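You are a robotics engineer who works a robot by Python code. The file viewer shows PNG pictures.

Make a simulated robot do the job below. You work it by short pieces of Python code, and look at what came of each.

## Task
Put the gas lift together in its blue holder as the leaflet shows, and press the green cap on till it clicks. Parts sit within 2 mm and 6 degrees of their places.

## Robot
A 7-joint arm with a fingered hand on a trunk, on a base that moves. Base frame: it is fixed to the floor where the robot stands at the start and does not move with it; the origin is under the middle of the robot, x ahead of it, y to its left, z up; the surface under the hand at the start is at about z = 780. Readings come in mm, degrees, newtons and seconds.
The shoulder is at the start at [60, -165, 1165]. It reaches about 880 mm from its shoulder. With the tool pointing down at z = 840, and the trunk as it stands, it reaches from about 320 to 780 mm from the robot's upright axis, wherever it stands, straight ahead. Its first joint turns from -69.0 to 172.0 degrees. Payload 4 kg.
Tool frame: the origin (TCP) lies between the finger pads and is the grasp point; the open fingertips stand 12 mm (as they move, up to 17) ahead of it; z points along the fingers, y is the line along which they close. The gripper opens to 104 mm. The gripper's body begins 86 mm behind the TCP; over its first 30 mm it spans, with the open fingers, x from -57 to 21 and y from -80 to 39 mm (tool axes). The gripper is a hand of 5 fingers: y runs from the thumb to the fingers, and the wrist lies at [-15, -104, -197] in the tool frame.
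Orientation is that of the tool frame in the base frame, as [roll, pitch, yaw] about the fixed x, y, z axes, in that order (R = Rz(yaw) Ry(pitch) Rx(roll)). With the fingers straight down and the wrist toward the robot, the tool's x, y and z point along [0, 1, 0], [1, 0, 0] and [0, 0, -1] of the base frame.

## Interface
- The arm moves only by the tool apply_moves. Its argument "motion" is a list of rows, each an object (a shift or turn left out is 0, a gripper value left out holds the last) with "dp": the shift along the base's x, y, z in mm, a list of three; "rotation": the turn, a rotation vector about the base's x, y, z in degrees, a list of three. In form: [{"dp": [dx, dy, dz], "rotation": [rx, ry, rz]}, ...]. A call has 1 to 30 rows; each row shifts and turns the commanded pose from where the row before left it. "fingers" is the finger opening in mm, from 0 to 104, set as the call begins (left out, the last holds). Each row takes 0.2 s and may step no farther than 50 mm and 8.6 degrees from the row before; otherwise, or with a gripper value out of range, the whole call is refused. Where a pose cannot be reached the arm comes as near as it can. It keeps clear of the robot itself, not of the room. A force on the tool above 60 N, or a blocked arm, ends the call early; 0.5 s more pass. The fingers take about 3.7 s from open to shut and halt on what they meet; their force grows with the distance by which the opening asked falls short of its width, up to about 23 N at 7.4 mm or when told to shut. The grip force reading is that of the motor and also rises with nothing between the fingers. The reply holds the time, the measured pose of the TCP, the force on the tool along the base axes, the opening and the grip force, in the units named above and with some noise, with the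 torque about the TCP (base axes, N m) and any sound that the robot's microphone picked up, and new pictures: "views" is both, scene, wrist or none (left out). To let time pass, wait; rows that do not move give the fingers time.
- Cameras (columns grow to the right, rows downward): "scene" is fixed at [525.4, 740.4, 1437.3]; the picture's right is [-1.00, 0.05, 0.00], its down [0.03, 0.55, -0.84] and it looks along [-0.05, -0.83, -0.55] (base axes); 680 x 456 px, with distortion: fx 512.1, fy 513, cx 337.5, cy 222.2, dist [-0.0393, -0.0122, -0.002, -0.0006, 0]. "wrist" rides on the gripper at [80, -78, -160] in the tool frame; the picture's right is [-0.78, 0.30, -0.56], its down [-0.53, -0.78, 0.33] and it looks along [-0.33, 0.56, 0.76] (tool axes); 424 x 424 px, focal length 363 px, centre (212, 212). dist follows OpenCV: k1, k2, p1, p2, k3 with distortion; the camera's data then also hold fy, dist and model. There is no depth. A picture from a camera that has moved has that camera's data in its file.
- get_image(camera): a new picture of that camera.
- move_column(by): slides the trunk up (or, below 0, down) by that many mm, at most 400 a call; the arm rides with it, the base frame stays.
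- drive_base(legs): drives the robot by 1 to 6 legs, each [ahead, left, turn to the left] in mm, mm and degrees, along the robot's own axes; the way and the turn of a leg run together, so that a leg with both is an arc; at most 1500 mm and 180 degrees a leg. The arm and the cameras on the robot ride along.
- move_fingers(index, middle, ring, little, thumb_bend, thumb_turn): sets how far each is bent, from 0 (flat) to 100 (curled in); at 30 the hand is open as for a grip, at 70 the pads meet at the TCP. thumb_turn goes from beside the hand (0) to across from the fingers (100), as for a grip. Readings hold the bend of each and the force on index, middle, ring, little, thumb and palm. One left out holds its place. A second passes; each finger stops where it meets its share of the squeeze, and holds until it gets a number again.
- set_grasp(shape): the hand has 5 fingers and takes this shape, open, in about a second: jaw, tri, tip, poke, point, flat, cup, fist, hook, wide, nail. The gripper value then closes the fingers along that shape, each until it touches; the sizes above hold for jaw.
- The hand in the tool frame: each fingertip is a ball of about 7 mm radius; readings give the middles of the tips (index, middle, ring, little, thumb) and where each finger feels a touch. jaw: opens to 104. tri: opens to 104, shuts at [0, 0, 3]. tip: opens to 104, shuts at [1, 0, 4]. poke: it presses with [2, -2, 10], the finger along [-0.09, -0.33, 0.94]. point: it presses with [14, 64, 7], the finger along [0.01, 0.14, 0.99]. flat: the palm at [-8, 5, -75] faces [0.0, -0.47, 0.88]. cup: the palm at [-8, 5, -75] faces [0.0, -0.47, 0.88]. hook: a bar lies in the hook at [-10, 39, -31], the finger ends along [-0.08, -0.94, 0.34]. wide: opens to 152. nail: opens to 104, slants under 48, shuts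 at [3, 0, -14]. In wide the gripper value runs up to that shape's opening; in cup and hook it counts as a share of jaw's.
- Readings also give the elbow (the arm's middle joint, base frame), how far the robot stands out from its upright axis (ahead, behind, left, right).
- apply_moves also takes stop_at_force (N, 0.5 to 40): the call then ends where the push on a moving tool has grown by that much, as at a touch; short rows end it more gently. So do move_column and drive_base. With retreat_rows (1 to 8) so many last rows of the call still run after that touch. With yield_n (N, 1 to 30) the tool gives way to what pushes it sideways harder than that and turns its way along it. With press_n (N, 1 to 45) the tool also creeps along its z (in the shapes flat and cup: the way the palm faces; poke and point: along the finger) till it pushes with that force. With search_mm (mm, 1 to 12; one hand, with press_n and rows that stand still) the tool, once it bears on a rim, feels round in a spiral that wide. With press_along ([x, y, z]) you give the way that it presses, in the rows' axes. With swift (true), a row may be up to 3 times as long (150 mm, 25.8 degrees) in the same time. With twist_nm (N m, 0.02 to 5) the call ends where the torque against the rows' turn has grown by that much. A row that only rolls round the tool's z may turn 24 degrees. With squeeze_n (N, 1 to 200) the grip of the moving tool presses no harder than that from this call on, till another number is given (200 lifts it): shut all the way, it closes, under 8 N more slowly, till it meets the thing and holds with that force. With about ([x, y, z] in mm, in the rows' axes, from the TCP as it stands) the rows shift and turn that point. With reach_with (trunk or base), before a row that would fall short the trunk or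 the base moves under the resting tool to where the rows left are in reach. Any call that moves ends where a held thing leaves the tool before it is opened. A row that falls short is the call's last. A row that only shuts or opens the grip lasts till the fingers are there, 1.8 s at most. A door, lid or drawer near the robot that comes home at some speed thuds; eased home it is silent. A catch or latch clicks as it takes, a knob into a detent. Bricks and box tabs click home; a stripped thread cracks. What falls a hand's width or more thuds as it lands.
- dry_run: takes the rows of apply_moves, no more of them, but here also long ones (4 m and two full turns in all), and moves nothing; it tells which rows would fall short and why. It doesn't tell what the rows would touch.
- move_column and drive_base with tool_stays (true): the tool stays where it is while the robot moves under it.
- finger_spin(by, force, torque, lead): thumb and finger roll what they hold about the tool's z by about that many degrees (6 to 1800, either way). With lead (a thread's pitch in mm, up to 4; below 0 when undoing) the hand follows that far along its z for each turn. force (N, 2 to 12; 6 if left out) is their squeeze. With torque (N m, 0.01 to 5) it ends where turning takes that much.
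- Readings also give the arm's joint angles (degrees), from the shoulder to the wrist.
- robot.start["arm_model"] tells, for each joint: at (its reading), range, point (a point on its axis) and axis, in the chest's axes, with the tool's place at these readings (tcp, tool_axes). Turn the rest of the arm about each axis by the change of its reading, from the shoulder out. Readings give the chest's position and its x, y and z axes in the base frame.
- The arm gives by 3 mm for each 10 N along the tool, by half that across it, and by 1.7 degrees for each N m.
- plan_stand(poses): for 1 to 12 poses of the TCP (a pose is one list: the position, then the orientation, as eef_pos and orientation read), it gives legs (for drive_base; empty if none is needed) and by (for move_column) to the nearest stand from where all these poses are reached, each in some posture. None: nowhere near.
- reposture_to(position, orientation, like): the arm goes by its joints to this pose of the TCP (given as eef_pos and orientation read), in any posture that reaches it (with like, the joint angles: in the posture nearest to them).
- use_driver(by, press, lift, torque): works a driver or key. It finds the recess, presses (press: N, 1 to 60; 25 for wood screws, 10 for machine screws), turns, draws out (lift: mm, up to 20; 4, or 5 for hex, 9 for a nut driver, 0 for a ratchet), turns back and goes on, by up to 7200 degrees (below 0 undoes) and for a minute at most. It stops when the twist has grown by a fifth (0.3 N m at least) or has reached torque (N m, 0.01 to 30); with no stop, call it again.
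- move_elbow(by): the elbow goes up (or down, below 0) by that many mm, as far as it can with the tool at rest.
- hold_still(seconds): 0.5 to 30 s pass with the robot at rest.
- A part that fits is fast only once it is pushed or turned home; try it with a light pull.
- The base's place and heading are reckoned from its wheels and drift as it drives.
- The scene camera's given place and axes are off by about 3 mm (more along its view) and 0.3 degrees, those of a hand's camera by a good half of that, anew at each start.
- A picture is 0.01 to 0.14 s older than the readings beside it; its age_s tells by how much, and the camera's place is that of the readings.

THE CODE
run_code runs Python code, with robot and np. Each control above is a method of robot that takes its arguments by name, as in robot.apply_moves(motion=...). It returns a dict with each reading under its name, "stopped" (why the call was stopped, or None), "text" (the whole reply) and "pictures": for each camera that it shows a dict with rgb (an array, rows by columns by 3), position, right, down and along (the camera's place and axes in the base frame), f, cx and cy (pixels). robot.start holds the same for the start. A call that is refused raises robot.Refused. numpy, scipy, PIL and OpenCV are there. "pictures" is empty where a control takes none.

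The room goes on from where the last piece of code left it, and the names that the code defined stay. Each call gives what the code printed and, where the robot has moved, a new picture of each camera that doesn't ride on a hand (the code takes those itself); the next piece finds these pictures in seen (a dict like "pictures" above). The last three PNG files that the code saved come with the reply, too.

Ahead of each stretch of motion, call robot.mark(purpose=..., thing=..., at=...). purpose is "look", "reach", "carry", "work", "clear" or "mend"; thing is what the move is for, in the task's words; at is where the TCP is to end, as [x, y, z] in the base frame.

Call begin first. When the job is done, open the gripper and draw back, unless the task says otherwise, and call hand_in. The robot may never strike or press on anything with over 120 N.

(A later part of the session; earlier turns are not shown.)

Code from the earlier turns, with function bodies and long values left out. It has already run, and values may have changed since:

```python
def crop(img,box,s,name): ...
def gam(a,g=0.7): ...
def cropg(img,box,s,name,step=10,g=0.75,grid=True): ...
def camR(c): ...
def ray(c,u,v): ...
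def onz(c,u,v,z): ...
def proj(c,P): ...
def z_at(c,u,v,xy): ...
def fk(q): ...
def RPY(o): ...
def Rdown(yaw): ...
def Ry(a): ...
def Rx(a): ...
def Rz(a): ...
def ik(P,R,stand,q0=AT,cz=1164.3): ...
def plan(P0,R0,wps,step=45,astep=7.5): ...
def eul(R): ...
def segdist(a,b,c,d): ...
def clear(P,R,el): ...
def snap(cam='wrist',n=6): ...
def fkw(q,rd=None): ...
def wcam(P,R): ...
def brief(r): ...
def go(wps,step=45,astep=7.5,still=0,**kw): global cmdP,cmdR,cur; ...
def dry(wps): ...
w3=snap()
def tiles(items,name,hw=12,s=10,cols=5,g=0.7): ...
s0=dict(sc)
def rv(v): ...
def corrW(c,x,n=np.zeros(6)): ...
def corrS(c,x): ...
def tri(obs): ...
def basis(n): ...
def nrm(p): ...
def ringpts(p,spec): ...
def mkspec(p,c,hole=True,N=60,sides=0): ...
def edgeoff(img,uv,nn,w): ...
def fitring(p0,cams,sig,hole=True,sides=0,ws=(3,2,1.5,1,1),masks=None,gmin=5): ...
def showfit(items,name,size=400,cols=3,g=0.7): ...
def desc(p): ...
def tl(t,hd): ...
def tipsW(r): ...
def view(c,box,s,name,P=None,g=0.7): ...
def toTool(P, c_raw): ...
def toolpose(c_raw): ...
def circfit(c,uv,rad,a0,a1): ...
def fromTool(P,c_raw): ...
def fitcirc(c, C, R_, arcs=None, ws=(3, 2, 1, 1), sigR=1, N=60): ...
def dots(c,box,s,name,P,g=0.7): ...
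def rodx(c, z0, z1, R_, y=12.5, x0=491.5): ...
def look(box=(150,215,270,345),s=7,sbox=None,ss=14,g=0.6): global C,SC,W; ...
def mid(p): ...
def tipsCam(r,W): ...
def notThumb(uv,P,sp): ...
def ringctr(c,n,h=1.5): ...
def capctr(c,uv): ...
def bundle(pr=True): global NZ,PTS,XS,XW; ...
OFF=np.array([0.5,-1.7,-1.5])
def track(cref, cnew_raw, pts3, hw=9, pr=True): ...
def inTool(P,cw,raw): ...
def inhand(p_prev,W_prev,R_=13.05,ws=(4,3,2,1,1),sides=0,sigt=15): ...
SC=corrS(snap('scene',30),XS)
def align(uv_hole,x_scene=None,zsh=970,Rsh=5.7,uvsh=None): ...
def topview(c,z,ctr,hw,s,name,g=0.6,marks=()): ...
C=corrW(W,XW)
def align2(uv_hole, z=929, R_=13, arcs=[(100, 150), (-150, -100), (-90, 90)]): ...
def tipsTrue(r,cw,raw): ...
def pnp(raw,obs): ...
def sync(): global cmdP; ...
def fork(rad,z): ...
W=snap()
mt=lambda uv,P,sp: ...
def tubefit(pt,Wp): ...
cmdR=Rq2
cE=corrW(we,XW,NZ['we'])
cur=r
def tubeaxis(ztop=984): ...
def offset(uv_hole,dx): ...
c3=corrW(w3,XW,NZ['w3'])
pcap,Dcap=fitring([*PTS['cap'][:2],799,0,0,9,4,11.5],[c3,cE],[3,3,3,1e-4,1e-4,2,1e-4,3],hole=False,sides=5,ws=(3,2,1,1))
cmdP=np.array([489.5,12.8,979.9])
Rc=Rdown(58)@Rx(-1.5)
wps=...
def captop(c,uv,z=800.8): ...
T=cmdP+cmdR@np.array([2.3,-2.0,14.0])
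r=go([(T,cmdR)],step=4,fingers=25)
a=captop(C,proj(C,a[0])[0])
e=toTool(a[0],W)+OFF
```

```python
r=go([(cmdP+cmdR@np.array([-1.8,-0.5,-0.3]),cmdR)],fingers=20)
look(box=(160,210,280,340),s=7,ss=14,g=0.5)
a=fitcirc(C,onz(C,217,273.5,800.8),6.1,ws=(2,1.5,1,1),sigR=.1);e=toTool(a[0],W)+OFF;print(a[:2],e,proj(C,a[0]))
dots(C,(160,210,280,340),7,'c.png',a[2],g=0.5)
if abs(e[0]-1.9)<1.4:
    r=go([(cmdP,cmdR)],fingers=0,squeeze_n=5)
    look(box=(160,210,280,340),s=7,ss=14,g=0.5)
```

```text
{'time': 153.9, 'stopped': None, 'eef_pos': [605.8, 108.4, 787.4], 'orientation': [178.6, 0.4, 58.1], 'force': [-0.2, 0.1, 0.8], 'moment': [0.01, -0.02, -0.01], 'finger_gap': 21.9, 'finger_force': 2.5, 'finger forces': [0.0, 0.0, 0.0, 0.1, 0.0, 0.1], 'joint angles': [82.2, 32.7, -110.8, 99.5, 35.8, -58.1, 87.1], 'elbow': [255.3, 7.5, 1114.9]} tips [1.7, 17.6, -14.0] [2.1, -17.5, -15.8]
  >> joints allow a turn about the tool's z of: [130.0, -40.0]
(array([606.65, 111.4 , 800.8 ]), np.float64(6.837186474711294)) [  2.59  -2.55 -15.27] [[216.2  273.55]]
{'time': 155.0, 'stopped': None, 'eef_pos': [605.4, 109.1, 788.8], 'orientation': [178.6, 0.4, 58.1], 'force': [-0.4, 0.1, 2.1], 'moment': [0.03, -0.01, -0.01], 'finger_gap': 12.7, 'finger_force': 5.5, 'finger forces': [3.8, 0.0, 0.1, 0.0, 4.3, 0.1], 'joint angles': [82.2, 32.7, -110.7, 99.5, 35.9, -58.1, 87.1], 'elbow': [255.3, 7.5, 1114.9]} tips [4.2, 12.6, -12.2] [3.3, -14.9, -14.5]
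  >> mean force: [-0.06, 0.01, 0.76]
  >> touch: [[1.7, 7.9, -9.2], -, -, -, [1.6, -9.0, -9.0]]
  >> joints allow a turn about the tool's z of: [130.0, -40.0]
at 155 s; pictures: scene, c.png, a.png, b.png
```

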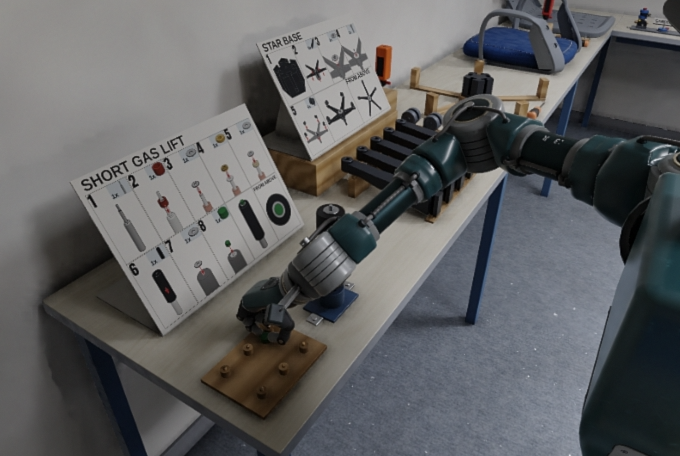

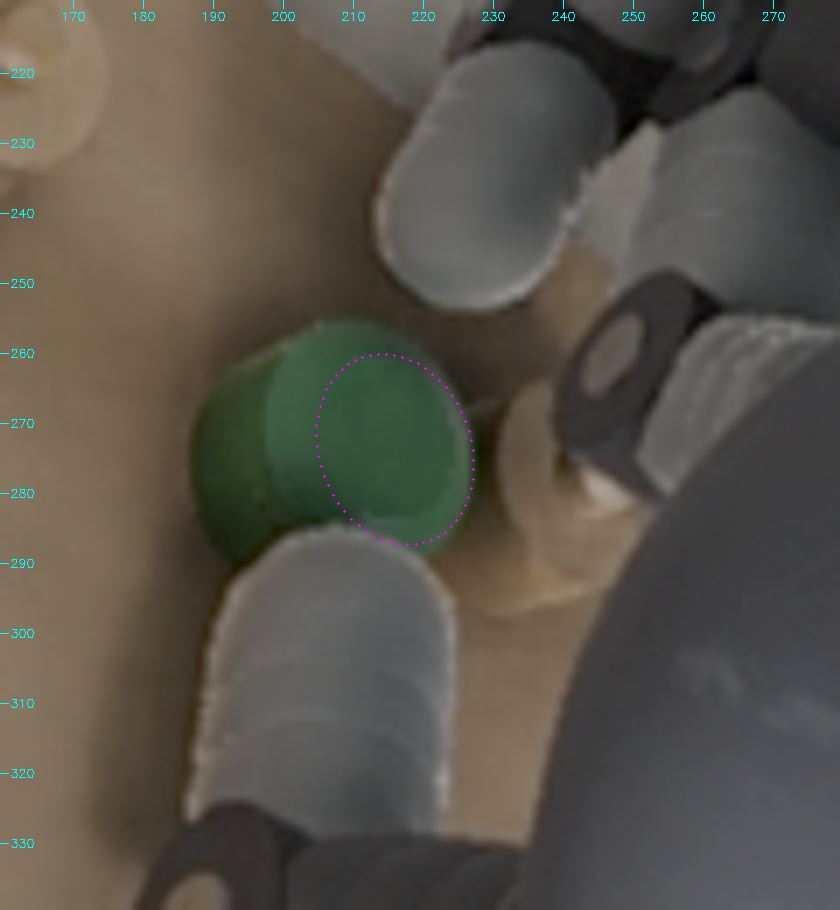

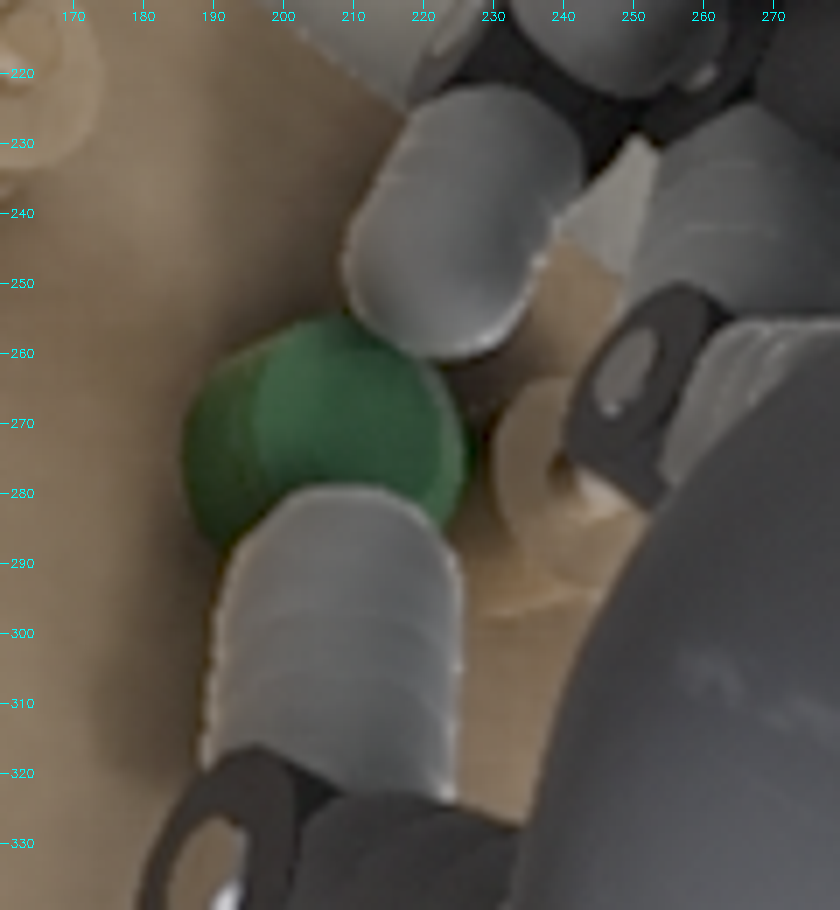

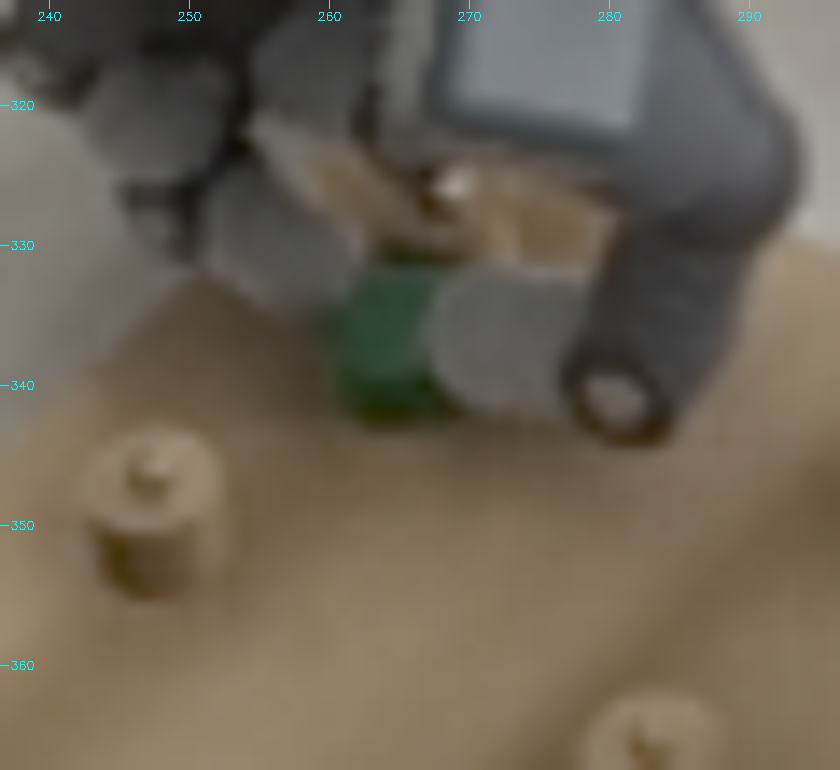

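```python
robot.mark(purpose='carry',thing='green cap',at=list(cmdP+[0.5,1.5,8]))
r=go([(cmdP+[0.5,1.5,8],cmdR)],step=1.7)
look(box=(160,210,280,340),s=7,ss=14,g=0.5)
```

```text
{'time': 156.5, 'stopped': None, 'eef_pos': [605.6, 109.4, 795.3], 'orientation': [178.6, 0.4, 58.1], 'force': [-0.8, -0.3, -0.5], 'moment': [0.01, -0.02, -0.01], 'finger_gap': 12.4, 'finger_force': 4.9, 'finger forces': [3.8, 0.1, 0.0, 0.1, 3.9, 0.0], 'joint angles': [83.8, 32.5, -111.5, 100.4, 37.0, -58.4, 87.5], 'elbow': [254.9, 6.1, 1122.0]} tips [2.9, 13.1, -14.0] [3.3, -14.9, -14.5]
  >> touch: [[1.4, 8.3, -7.7], -, -, -, [1.8, -10.1, -7.7]]
  >> joints allow a turn about the tool's z of: [130.0, -40.0]
at 156 s; pictures: scene, a.png, b.png
```

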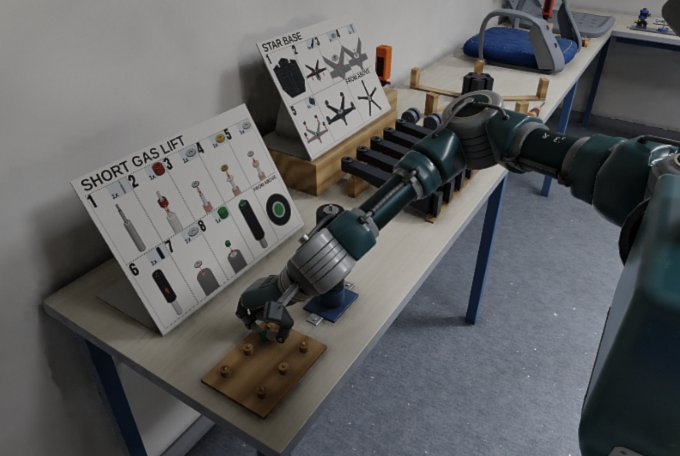

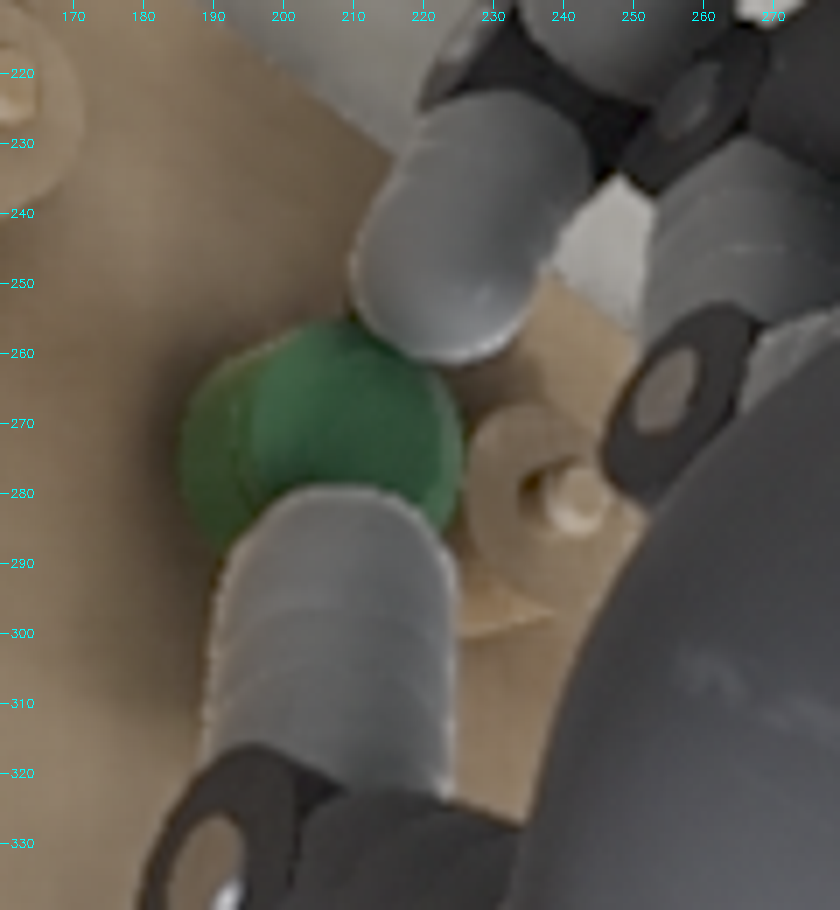

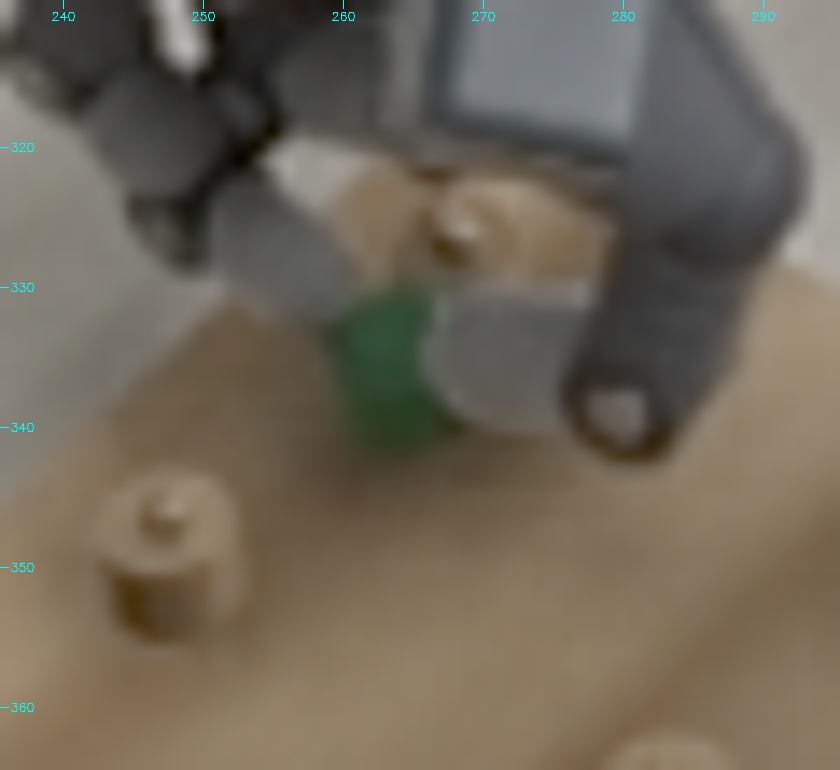

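```python
cmdP=np.array([605.8,109.8,795.3]);print(cmdP)
Rk=Rdown(90)@Rx(-1.5)
robot.mark(purpose='carry',thing='green cap',at=[491.3,11.2,1002])
wps=[([606,112,830],Rc),([575,100,950],Rdown(68)@Rx(-1.5)),([528,55,1008],Rdown(84)@Rx(-1.5)),([500,20,1008],Rk),([491.3,11.2,1002],Rk)]
r=go(wps,step=36)
look(box=(140,210,280,350),s=7,ss=14,g=0.6)
def capfit():
    th=proj(C,tipsCam(cur,W))
    m=lambda uv,P,sp:(np.linalg.norm(uv-th[1],axis=1)>19)&(np.linalg.norm(uv-th[0],axis=1)>14.5)&(uv[:,1]<th[1][1]-7)
    p,D=fitring([*fromTool(np.array([2.2,-0.7,-9.8])-OFF,W),0,0,9,4,11.3],[C],[4,4,1e-4,4,4,1e-4,1e-4,1e-4],hole=False,sides=6,ws=(3,2,1,1),masks=[m]);print('cap',desc(p));return p,D
pk,Dk=capfit()
A=fitcirc(C,[491.5,13.5,985.5],13,[(-115,80)],ws=(4,3,2,1,1),sigR=.1);print('washer',A[:2])
dots(C,(140,210,280,350),7,'a.png',np.vstack([ringpts(pk,Dk[0][1])[0],A[2]]),g=0.6)
print(rodx(SC,1000,1005,9),rodx(SC,940,965,23.9))
```

```text
[605.8 109.8 795.3]
{'time': 159.2, 'stopped': None, 'eef_pos': [488.4, 10.2, 1002.5], 'orientation': [178.6, 0.0, 89.8], 'force': [0.1, -0.3, 0.2], 'moment': [0.02, -0.01, 0.01], 'finger_gap': 12.4, 'finger_force': 5.0, 'finger forces': [4.7, 0.0, 0.0, 0.1, 4.7, 0.0], 'joint angles': [107.4, 65.7, -104.5, 109.6, 90.8, -51.0, 9.7], 'elbow': [58.9, -19.3, 1204.1]} tips [2.9, 13.1, -14.0] [1.7, -15.4, -15.1]
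  >> touch: [[1.0, 8.8, -7.6], -, -, -, [0.9, -9.1, -7.3]]
  >> joints allow a turn about the tool's z of: [160.0, -170.0]
cap top [ 491.53   12.32 1010.79] tilt 7.2 toward 139 OD 18.00 ID 8.00 h 11.30
washer (array([491.48,  12.17, 985.5 ]), np.float64(13.304863011015884))
(np.float64(490.5), np.float64(16.8)) (np.float64(491.45), np.float64(49.3))
at 159 s; pictures: scene, b.png, a.png
```

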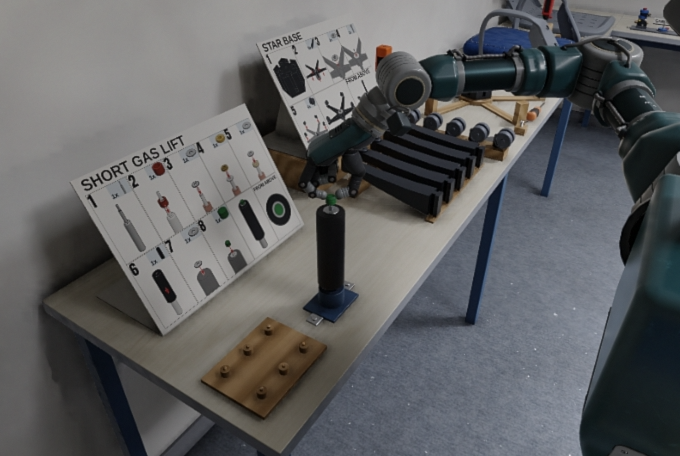

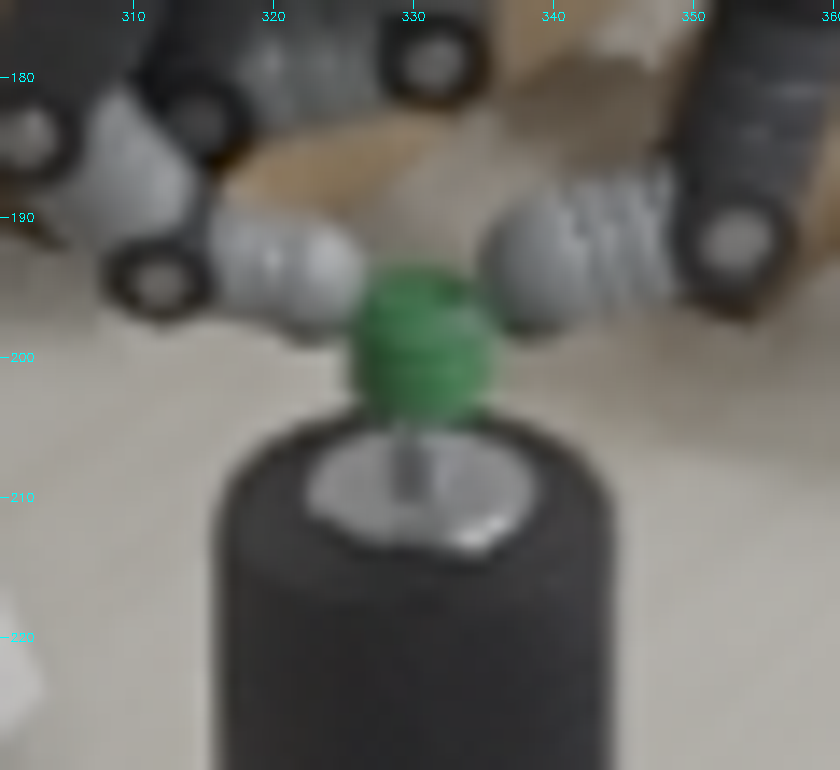

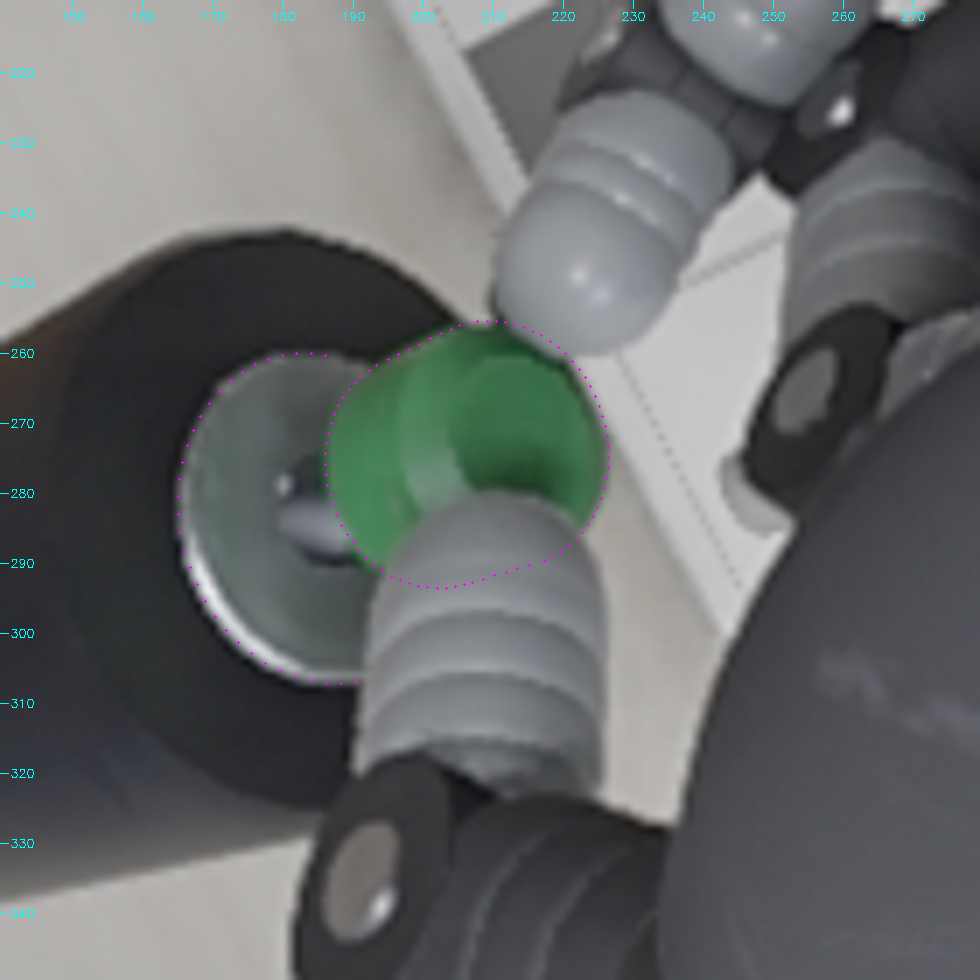

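```python
import inspect
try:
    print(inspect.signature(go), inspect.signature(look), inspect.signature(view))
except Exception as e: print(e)
print(cmdP, cmdR)
look(box=(140,210,280,350),s=7,ss=14)
```

```text
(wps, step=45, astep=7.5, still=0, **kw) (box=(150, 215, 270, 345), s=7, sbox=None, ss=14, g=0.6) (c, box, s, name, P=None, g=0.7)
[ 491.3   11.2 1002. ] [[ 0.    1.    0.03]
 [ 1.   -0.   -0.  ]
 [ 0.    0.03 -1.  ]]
at 159 s; pictures: a.png, b.png
```

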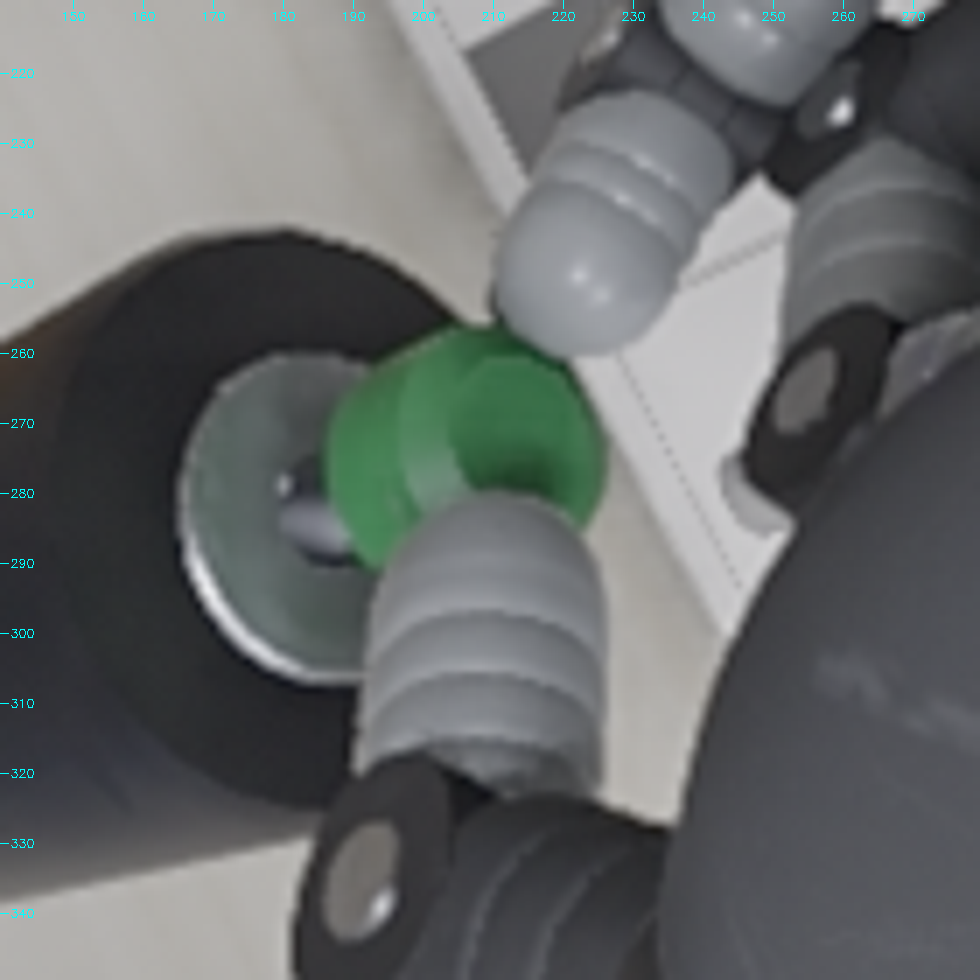

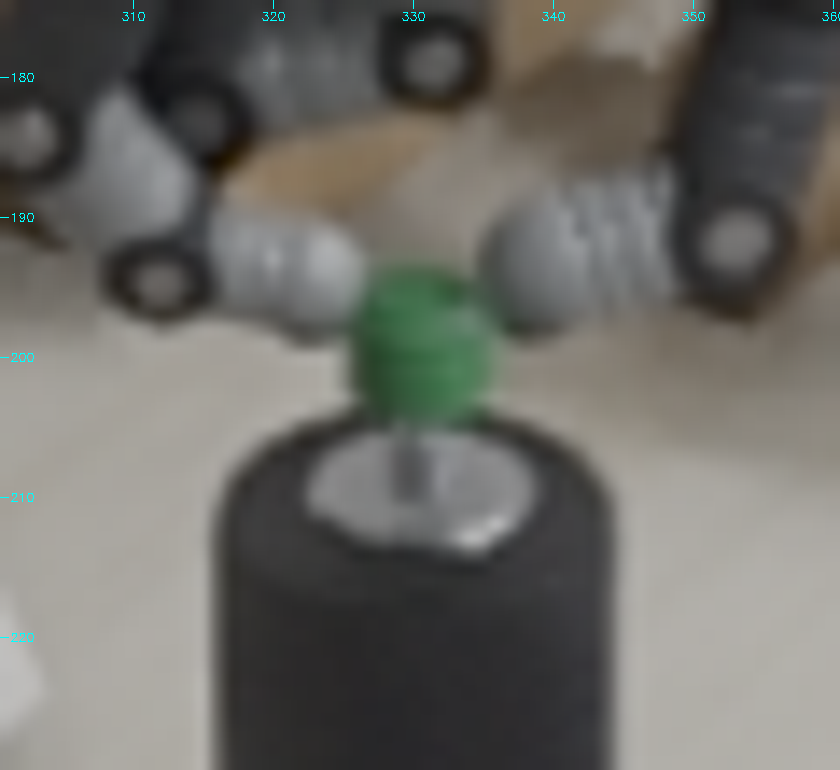

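```python
robot.mark(purpose='carry',thing='green cap',at=[491.6,11.2,990])
r=go([(cmdP+np.array([0.3,0,-3]),cmdR),(cmdP+np.array([0.3,0,-12]),cmdR)],step=3,stop_at_force=3)
print(r['text'])
look(box=(140,210,280,350),s=7,ss=14)
```

```text
{'time': 160.7, 'stopped': None, 'eef_pos': [490.5, 14.3, 990.3], 'orientation': [178.6, 0.0, 89.8], 'force': [-0.2, 0.3, 0.1], 'moment': [0.03, 0.0, 0.0], 'finger_gap': 12.5, 'finger_force': 4.9, 'finger forces': [4.9, 0.1, 0.0, 0.0, 5.4, 0.1], 'joint angles': [106.0, 65.6, -104.9, 109.9, 89.3, -49.7, 10.4], 'elbow': [62.0, -23.0, 1201.2]} tips [2.9, 13.1, -14.0] [1.7, -15.4, -15.1]
  >> touch: [[1.3, 8.0, -8.5], -, -, -, [0.7, -9.6, -10.1]]
  >> joints allow a turn about the tool's z of: [160.0, -170.0]
time: 160.7
eef_pos: [490.5, 14.3, 990.3]
orientation: [178.6, 0.0, 89.8]
force: [-0.2, 0.3, 0.1]
moment: [0.03, 0.0, 0.0]
finger_gap: 12.5
finger_force: 4.9
shape: nail
bend: [73.0, 99.0, 100.0, 100.0, 50.0, 100.0]
finger forces: [4.9, 0.1, 0.0, 0.0, 5.4, 0.1]
fingertips: [[2.9, 13.1, -14.0], [-9.4, -3.2, -57.0], [-25.3, -5.6, -64.7], [-35.7, -5.9, -68.6], [1.7, -15.4, -15.1]]
touch: [[1.3, 8.0, -8.5], -, -, -, [0.7, -9.6, -10.1]]
joint angles: [106.0, 65.6, -104.9, 109.9, 89.3, -49.7, 10.4]
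elbow: [62.0, -23.0, 1201.2]
joints allow a turn about the tool's z of: [160.0, -170.0]
trunk travel left (down, up): [-656.0, 254.0]
robot x, y, heading: [161.2, 483.6, -35.6]
stands out: [596.0, 240.0, 240.0, 543.0]
chest position: [160.2, 478.7, 1161.4]
chest axes: [[0.8131, -0.5821, -0.0021], [0.5821, 0.8131, 0.0033], [-0.0002, -0.0039, 1.0]]
at 161 s; pictures: scene, a.png, b.png
```

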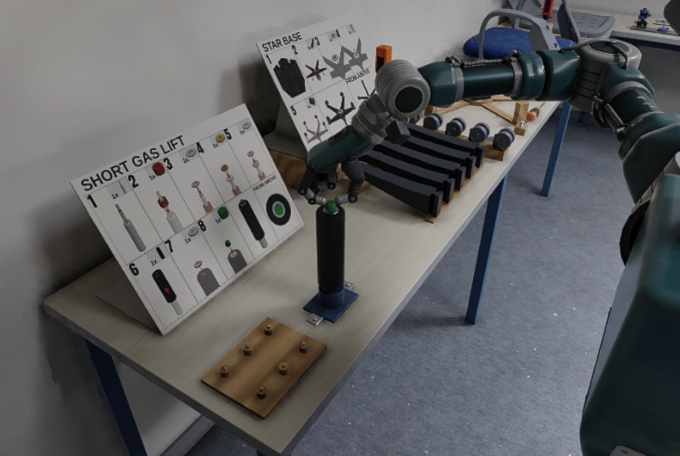

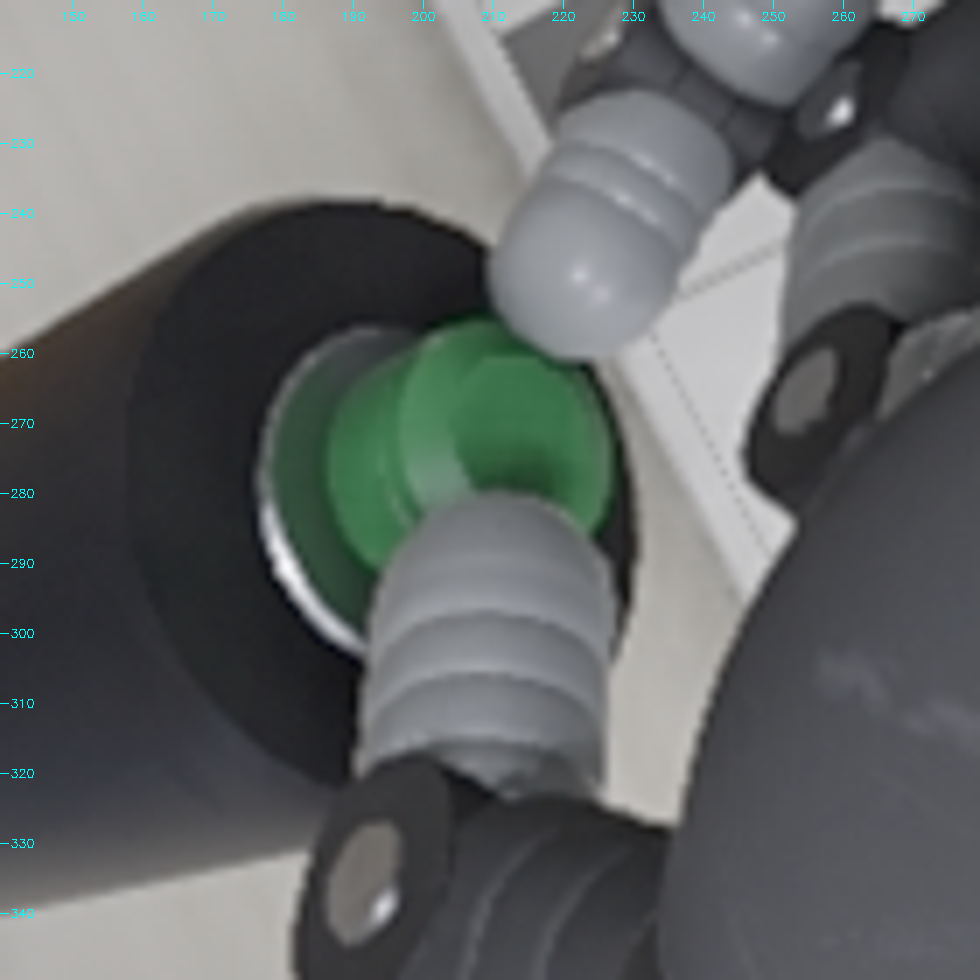

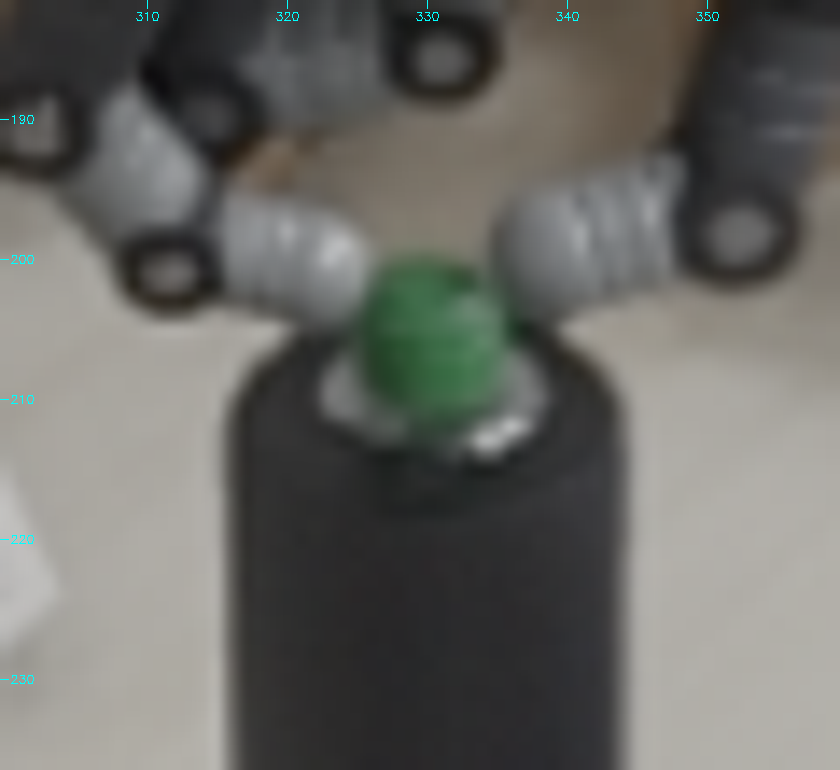

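```python
robot.mark(purpose='work',thing='green cap',at=[491.6,11.2,985])
r=go([(cmdP+np.array([0,0,-5]),cmdR)],step=1,stop_at_force=6)
print(r['text'])
look(box=(140,210,280,350),s=7,ss=14)
```

```text
{'time': 162.2, 'stopped': "stopped in row 5: the force on the tool changed by as much as was asked; the commanded pose now lies on the row's line, as far along as the tool got", 'eef_pos': [492.1, 11.4, 990.7], 'orientation': [178.6, 0.0, 89.8], 'force': [-0.5, 0.2, 1.8], 'moment': [0.03, 0.01, 0.01], 'finger_gap': 13.1, 'finger_force': 5.0, 'finger forces': [4.7, 0.0, 0.0, 0.0, 5.9, 0.0], 'joint angles': [105.7, 65.4, -104.7, 109.7, 89.2, -49.7, 10.4], 'elbow': [63.1, -20.9, 1196.7]} tips [3.4, 14.4, -14.6] [1.7, -15.4, -15.1]
  >> touch: [[1.9, 9.4, -8.7], -, -, -, [0.6, -9.7, -8.8]]
  >> joints allow a turn about the tool's z of: [160.0, -170.0]
  >> stopped in row 5: the force on the tool changed by as much as was asked; the commanded pose now lies on the row's line, as far along as the tool got
time: 162.2
eef_pos: [492.1, 11.4, 990.7]
orientation: [178.6, 0.0, 89.8]
force: [-0.5, 0.2, 1.8]
moment: [0.03, 0.01, 0.01]
finger_gap: 13.1
finger_force: 5.0
shape: nail
bend: [73.0, 99.0, 100.0, 100.0, 50.0, 100.0]
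finger forces: [4.7, 0.0, 0.0, 0.0, 5.9, 0.0]
fingertips: [[3.4, 14.4, -14.6], [-9.4, -3.2, -57.0], [-25.3, -5.6, -64.7], [-35.7, -5.9, -68.6], [1.7, -15.4, -15.1]]
touch: [[1.9, 9.4, -8.7], -, -, -, [0.6, -9.7, -8.8]]
joint angles: [105.7, 65.4, -104.7, 109.7, 89.2, -49.7, 10.4]
elbow: [63.1, -20.9, 1196.7]
joints allow a turn about the tool's z of: [160.0, -170.0]
trunk travel left (down, up): [-655.0, 255.0]
robot x, y, heading: [161.2, 483.6, -35.6]
stands out: [597.0, 240.0, 240.0, 542.0]
chest position: [160.0, 478.9, 1161.3]
chest axes: [[0.8132, -0.582, -0.0019], [0.582, 0.8132, 0.0032], [-0.0004, -0.0037, 1.0]]
stopped in row 5: the force on the tool changed by as much as was asked; the commanded pose now lies on the row's line, as far along as the tool got
at 162 s; pictures: scene, a.png, b.png
```

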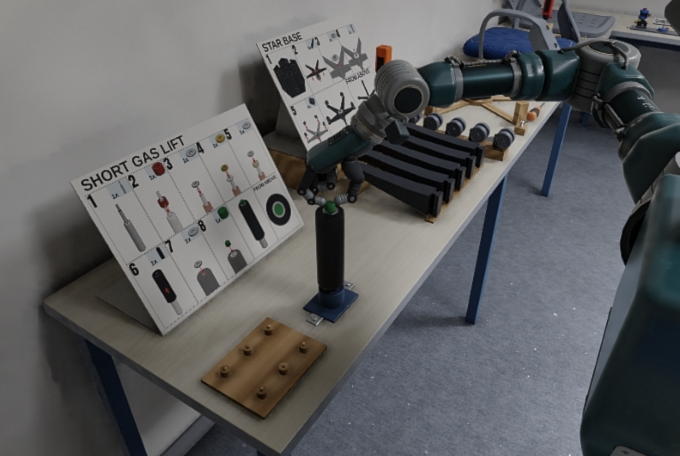

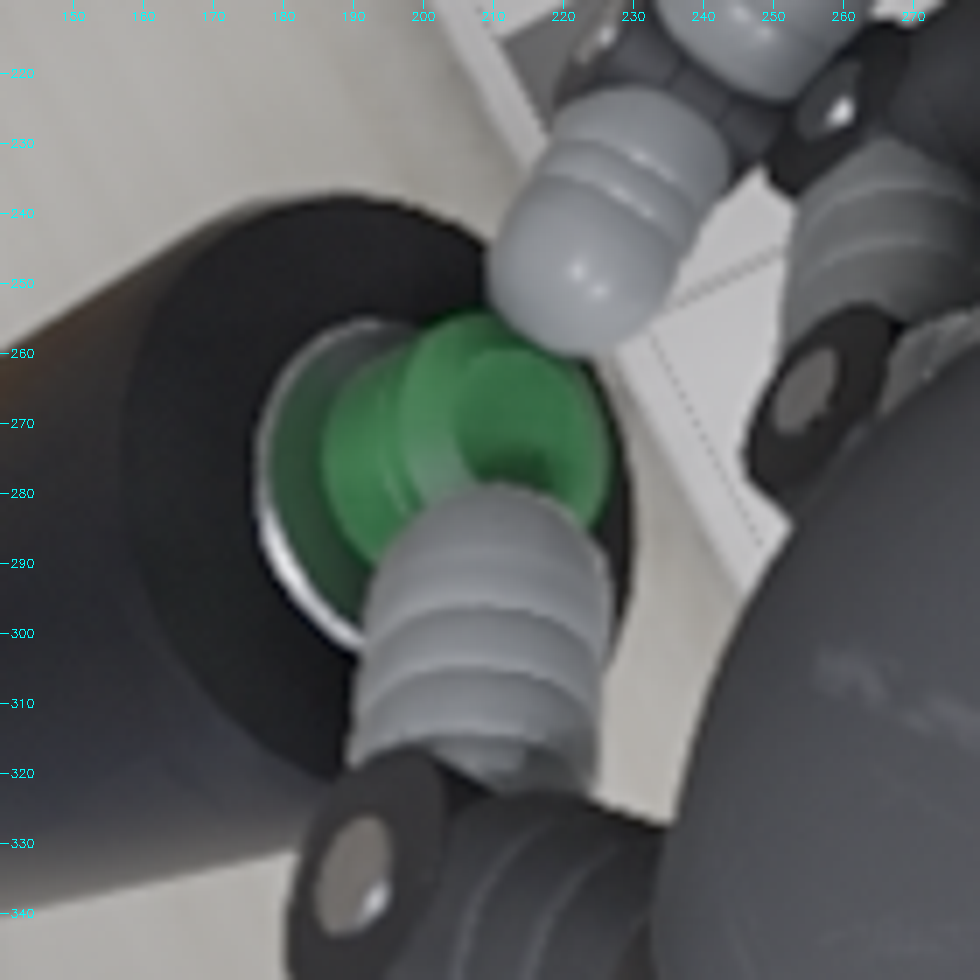

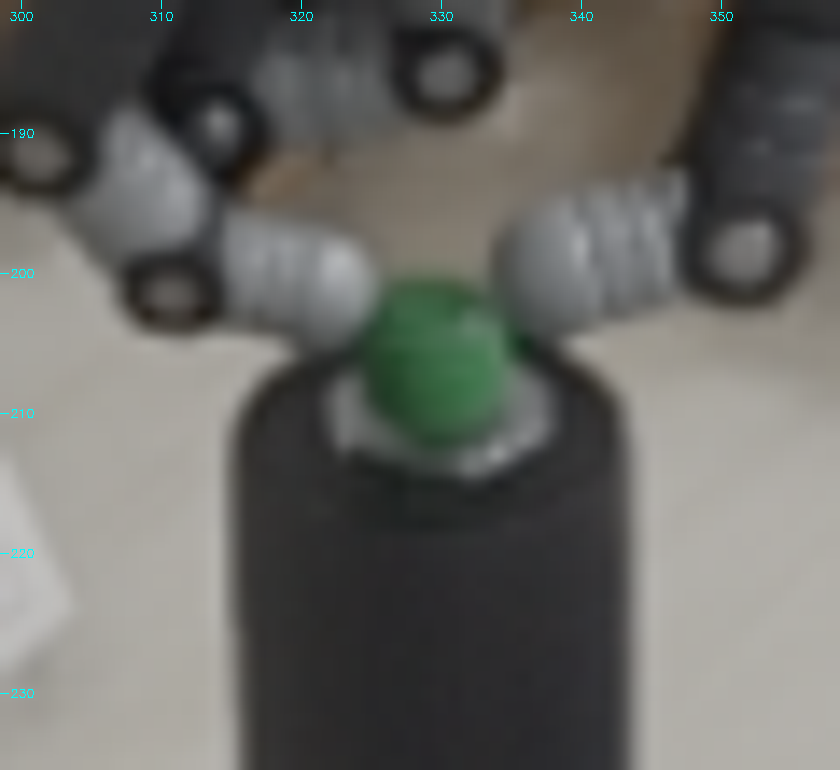

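```python
print(cmdP)
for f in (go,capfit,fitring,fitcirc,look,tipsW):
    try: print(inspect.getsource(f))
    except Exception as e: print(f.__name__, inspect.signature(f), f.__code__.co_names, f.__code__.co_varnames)
try: print(capfit())
except Exception as e: print('err',e)
W_before=W; SC_before=SC
# average several scene frames for a before picture
fr=[robot.get_image(camera='scene')['pictures']['scene']['rgb'].astype(float) for i in range(10)]
S0=np.mean(fr,0)
from PIL import Image
Image.fromarray(np.clip(255*(S0[190:225,310:350]/255)**0.6,0,255).astype(np.uint8)).resize((960,840),Image.BICUBIC).save('a.png')
```

```text
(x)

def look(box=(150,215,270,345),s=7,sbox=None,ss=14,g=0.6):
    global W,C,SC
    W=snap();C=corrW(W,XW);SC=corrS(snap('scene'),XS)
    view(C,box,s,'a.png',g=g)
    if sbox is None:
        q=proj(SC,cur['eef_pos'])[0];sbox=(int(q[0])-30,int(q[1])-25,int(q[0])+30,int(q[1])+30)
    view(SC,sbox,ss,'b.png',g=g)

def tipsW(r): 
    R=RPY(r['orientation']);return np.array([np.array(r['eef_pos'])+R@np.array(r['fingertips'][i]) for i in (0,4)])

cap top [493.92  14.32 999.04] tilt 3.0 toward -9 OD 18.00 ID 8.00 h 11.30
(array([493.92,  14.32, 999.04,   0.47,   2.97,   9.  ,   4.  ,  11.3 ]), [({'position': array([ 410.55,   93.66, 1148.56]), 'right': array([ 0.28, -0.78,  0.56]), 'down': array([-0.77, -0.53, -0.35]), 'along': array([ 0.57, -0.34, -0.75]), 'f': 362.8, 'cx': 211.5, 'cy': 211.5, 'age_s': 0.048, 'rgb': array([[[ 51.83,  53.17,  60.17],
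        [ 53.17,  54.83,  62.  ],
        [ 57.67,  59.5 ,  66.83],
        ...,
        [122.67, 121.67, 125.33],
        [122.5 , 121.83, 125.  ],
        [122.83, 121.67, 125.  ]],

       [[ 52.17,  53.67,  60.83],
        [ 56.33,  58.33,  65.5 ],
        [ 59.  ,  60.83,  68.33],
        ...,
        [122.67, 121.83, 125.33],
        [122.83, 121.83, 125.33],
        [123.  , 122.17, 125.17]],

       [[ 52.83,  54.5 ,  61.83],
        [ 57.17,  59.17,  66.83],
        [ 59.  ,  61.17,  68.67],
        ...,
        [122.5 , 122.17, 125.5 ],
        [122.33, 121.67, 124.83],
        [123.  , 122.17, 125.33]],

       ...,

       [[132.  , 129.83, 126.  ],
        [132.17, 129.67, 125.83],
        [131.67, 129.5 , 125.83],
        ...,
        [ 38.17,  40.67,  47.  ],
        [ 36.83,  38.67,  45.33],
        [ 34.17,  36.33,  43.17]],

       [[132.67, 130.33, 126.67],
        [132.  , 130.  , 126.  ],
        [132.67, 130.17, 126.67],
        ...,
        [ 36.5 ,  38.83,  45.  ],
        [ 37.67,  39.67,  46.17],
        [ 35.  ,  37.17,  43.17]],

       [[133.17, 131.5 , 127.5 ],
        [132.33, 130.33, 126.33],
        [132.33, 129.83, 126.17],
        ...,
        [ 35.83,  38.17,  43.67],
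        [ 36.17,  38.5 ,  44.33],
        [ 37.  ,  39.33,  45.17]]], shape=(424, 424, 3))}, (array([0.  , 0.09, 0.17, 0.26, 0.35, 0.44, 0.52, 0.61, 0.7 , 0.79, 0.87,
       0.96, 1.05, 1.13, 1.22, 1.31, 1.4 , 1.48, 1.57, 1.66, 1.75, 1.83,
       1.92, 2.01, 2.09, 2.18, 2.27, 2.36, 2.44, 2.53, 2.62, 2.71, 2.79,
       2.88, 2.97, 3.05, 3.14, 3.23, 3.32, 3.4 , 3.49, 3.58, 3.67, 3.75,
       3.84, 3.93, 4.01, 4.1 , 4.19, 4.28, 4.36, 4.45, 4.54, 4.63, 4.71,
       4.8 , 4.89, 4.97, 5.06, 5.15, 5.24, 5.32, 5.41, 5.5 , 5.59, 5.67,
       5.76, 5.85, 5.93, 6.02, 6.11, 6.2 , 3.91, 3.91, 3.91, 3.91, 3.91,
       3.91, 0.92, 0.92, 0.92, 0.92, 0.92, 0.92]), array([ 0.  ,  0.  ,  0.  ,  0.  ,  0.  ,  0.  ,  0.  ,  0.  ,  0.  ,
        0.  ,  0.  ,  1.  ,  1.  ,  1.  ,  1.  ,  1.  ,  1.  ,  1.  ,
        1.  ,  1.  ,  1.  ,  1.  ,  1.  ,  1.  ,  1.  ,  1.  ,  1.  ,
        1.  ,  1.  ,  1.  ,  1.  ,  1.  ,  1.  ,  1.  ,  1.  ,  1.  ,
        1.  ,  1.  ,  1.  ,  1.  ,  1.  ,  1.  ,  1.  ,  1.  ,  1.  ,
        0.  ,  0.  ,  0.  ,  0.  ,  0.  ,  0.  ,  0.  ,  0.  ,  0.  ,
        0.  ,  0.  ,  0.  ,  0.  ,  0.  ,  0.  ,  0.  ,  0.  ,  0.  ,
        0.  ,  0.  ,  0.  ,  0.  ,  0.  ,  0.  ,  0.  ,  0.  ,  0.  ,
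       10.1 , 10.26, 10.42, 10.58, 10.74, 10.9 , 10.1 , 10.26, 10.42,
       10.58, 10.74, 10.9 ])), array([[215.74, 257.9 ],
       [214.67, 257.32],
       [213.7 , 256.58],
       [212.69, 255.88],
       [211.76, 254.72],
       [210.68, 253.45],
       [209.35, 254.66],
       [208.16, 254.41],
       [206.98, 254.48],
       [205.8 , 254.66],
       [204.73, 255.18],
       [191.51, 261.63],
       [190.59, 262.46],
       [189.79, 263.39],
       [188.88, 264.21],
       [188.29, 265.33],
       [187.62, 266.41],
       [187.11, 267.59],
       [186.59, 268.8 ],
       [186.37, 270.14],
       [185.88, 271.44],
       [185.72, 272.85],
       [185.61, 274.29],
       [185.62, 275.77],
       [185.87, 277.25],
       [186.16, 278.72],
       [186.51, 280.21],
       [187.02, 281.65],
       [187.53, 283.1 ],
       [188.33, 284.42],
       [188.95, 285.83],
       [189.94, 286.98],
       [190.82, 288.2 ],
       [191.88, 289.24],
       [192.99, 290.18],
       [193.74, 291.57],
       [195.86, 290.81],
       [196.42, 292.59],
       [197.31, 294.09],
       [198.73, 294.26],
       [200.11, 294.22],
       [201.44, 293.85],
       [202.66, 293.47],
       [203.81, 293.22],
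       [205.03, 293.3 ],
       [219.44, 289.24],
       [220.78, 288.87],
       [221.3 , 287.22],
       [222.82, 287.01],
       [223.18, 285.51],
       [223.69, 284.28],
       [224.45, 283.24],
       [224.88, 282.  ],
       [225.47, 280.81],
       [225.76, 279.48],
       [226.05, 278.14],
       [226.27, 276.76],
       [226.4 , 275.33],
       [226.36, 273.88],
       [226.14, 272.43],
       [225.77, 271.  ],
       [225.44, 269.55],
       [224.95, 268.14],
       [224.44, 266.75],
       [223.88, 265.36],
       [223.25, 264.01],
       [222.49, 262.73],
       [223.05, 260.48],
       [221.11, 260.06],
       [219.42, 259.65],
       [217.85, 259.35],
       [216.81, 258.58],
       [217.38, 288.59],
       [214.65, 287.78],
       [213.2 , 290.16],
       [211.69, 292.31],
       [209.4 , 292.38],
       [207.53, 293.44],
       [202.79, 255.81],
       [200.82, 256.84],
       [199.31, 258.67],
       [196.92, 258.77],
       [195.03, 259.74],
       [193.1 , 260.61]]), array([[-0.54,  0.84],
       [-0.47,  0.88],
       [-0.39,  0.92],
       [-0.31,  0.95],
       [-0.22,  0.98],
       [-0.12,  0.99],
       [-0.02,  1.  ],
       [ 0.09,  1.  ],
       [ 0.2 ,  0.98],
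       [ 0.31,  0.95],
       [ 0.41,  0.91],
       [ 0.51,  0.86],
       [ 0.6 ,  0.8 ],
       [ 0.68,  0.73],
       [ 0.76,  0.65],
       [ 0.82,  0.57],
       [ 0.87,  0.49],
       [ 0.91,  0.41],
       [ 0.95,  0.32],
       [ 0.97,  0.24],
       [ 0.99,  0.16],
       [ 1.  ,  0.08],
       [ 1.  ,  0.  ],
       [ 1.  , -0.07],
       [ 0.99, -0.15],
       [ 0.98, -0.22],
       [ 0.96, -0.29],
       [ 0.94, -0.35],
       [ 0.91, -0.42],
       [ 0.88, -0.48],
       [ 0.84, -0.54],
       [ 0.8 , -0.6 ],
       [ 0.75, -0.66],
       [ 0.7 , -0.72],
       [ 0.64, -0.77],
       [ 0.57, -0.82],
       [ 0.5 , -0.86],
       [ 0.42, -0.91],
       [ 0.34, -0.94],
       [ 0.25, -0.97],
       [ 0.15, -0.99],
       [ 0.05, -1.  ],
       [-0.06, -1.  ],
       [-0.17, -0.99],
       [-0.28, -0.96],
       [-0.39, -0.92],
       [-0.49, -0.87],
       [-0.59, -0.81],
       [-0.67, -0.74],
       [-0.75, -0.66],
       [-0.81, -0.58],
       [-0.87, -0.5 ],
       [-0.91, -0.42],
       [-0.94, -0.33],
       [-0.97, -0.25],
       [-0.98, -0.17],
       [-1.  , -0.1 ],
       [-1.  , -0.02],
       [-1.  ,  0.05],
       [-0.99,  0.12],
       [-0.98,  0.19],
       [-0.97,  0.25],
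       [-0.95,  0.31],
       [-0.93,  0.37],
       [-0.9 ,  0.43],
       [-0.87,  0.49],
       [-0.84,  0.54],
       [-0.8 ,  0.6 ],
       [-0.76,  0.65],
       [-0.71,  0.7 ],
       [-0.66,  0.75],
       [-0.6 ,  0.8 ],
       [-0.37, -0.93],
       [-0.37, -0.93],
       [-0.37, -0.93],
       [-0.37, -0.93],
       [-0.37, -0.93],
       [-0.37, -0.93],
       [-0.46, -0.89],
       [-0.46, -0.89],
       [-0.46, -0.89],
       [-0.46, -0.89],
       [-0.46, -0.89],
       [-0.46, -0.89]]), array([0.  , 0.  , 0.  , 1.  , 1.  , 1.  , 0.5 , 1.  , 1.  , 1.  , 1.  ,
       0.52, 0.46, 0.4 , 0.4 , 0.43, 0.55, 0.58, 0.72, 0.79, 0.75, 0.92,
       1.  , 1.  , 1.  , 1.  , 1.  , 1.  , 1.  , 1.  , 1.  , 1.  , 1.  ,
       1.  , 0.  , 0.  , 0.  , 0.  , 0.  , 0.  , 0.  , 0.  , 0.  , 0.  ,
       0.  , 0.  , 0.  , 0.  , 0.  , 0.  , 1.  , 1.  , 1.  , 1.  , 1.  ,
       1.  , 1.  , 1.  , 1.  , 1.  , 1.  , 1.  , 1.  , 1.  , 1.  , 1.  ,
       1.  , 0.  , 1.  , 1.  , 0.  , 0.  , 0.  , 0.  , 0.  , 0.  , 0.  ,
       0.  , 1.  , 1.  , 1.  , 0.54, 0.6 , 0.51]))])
at 162 s; pictures: a.png
```

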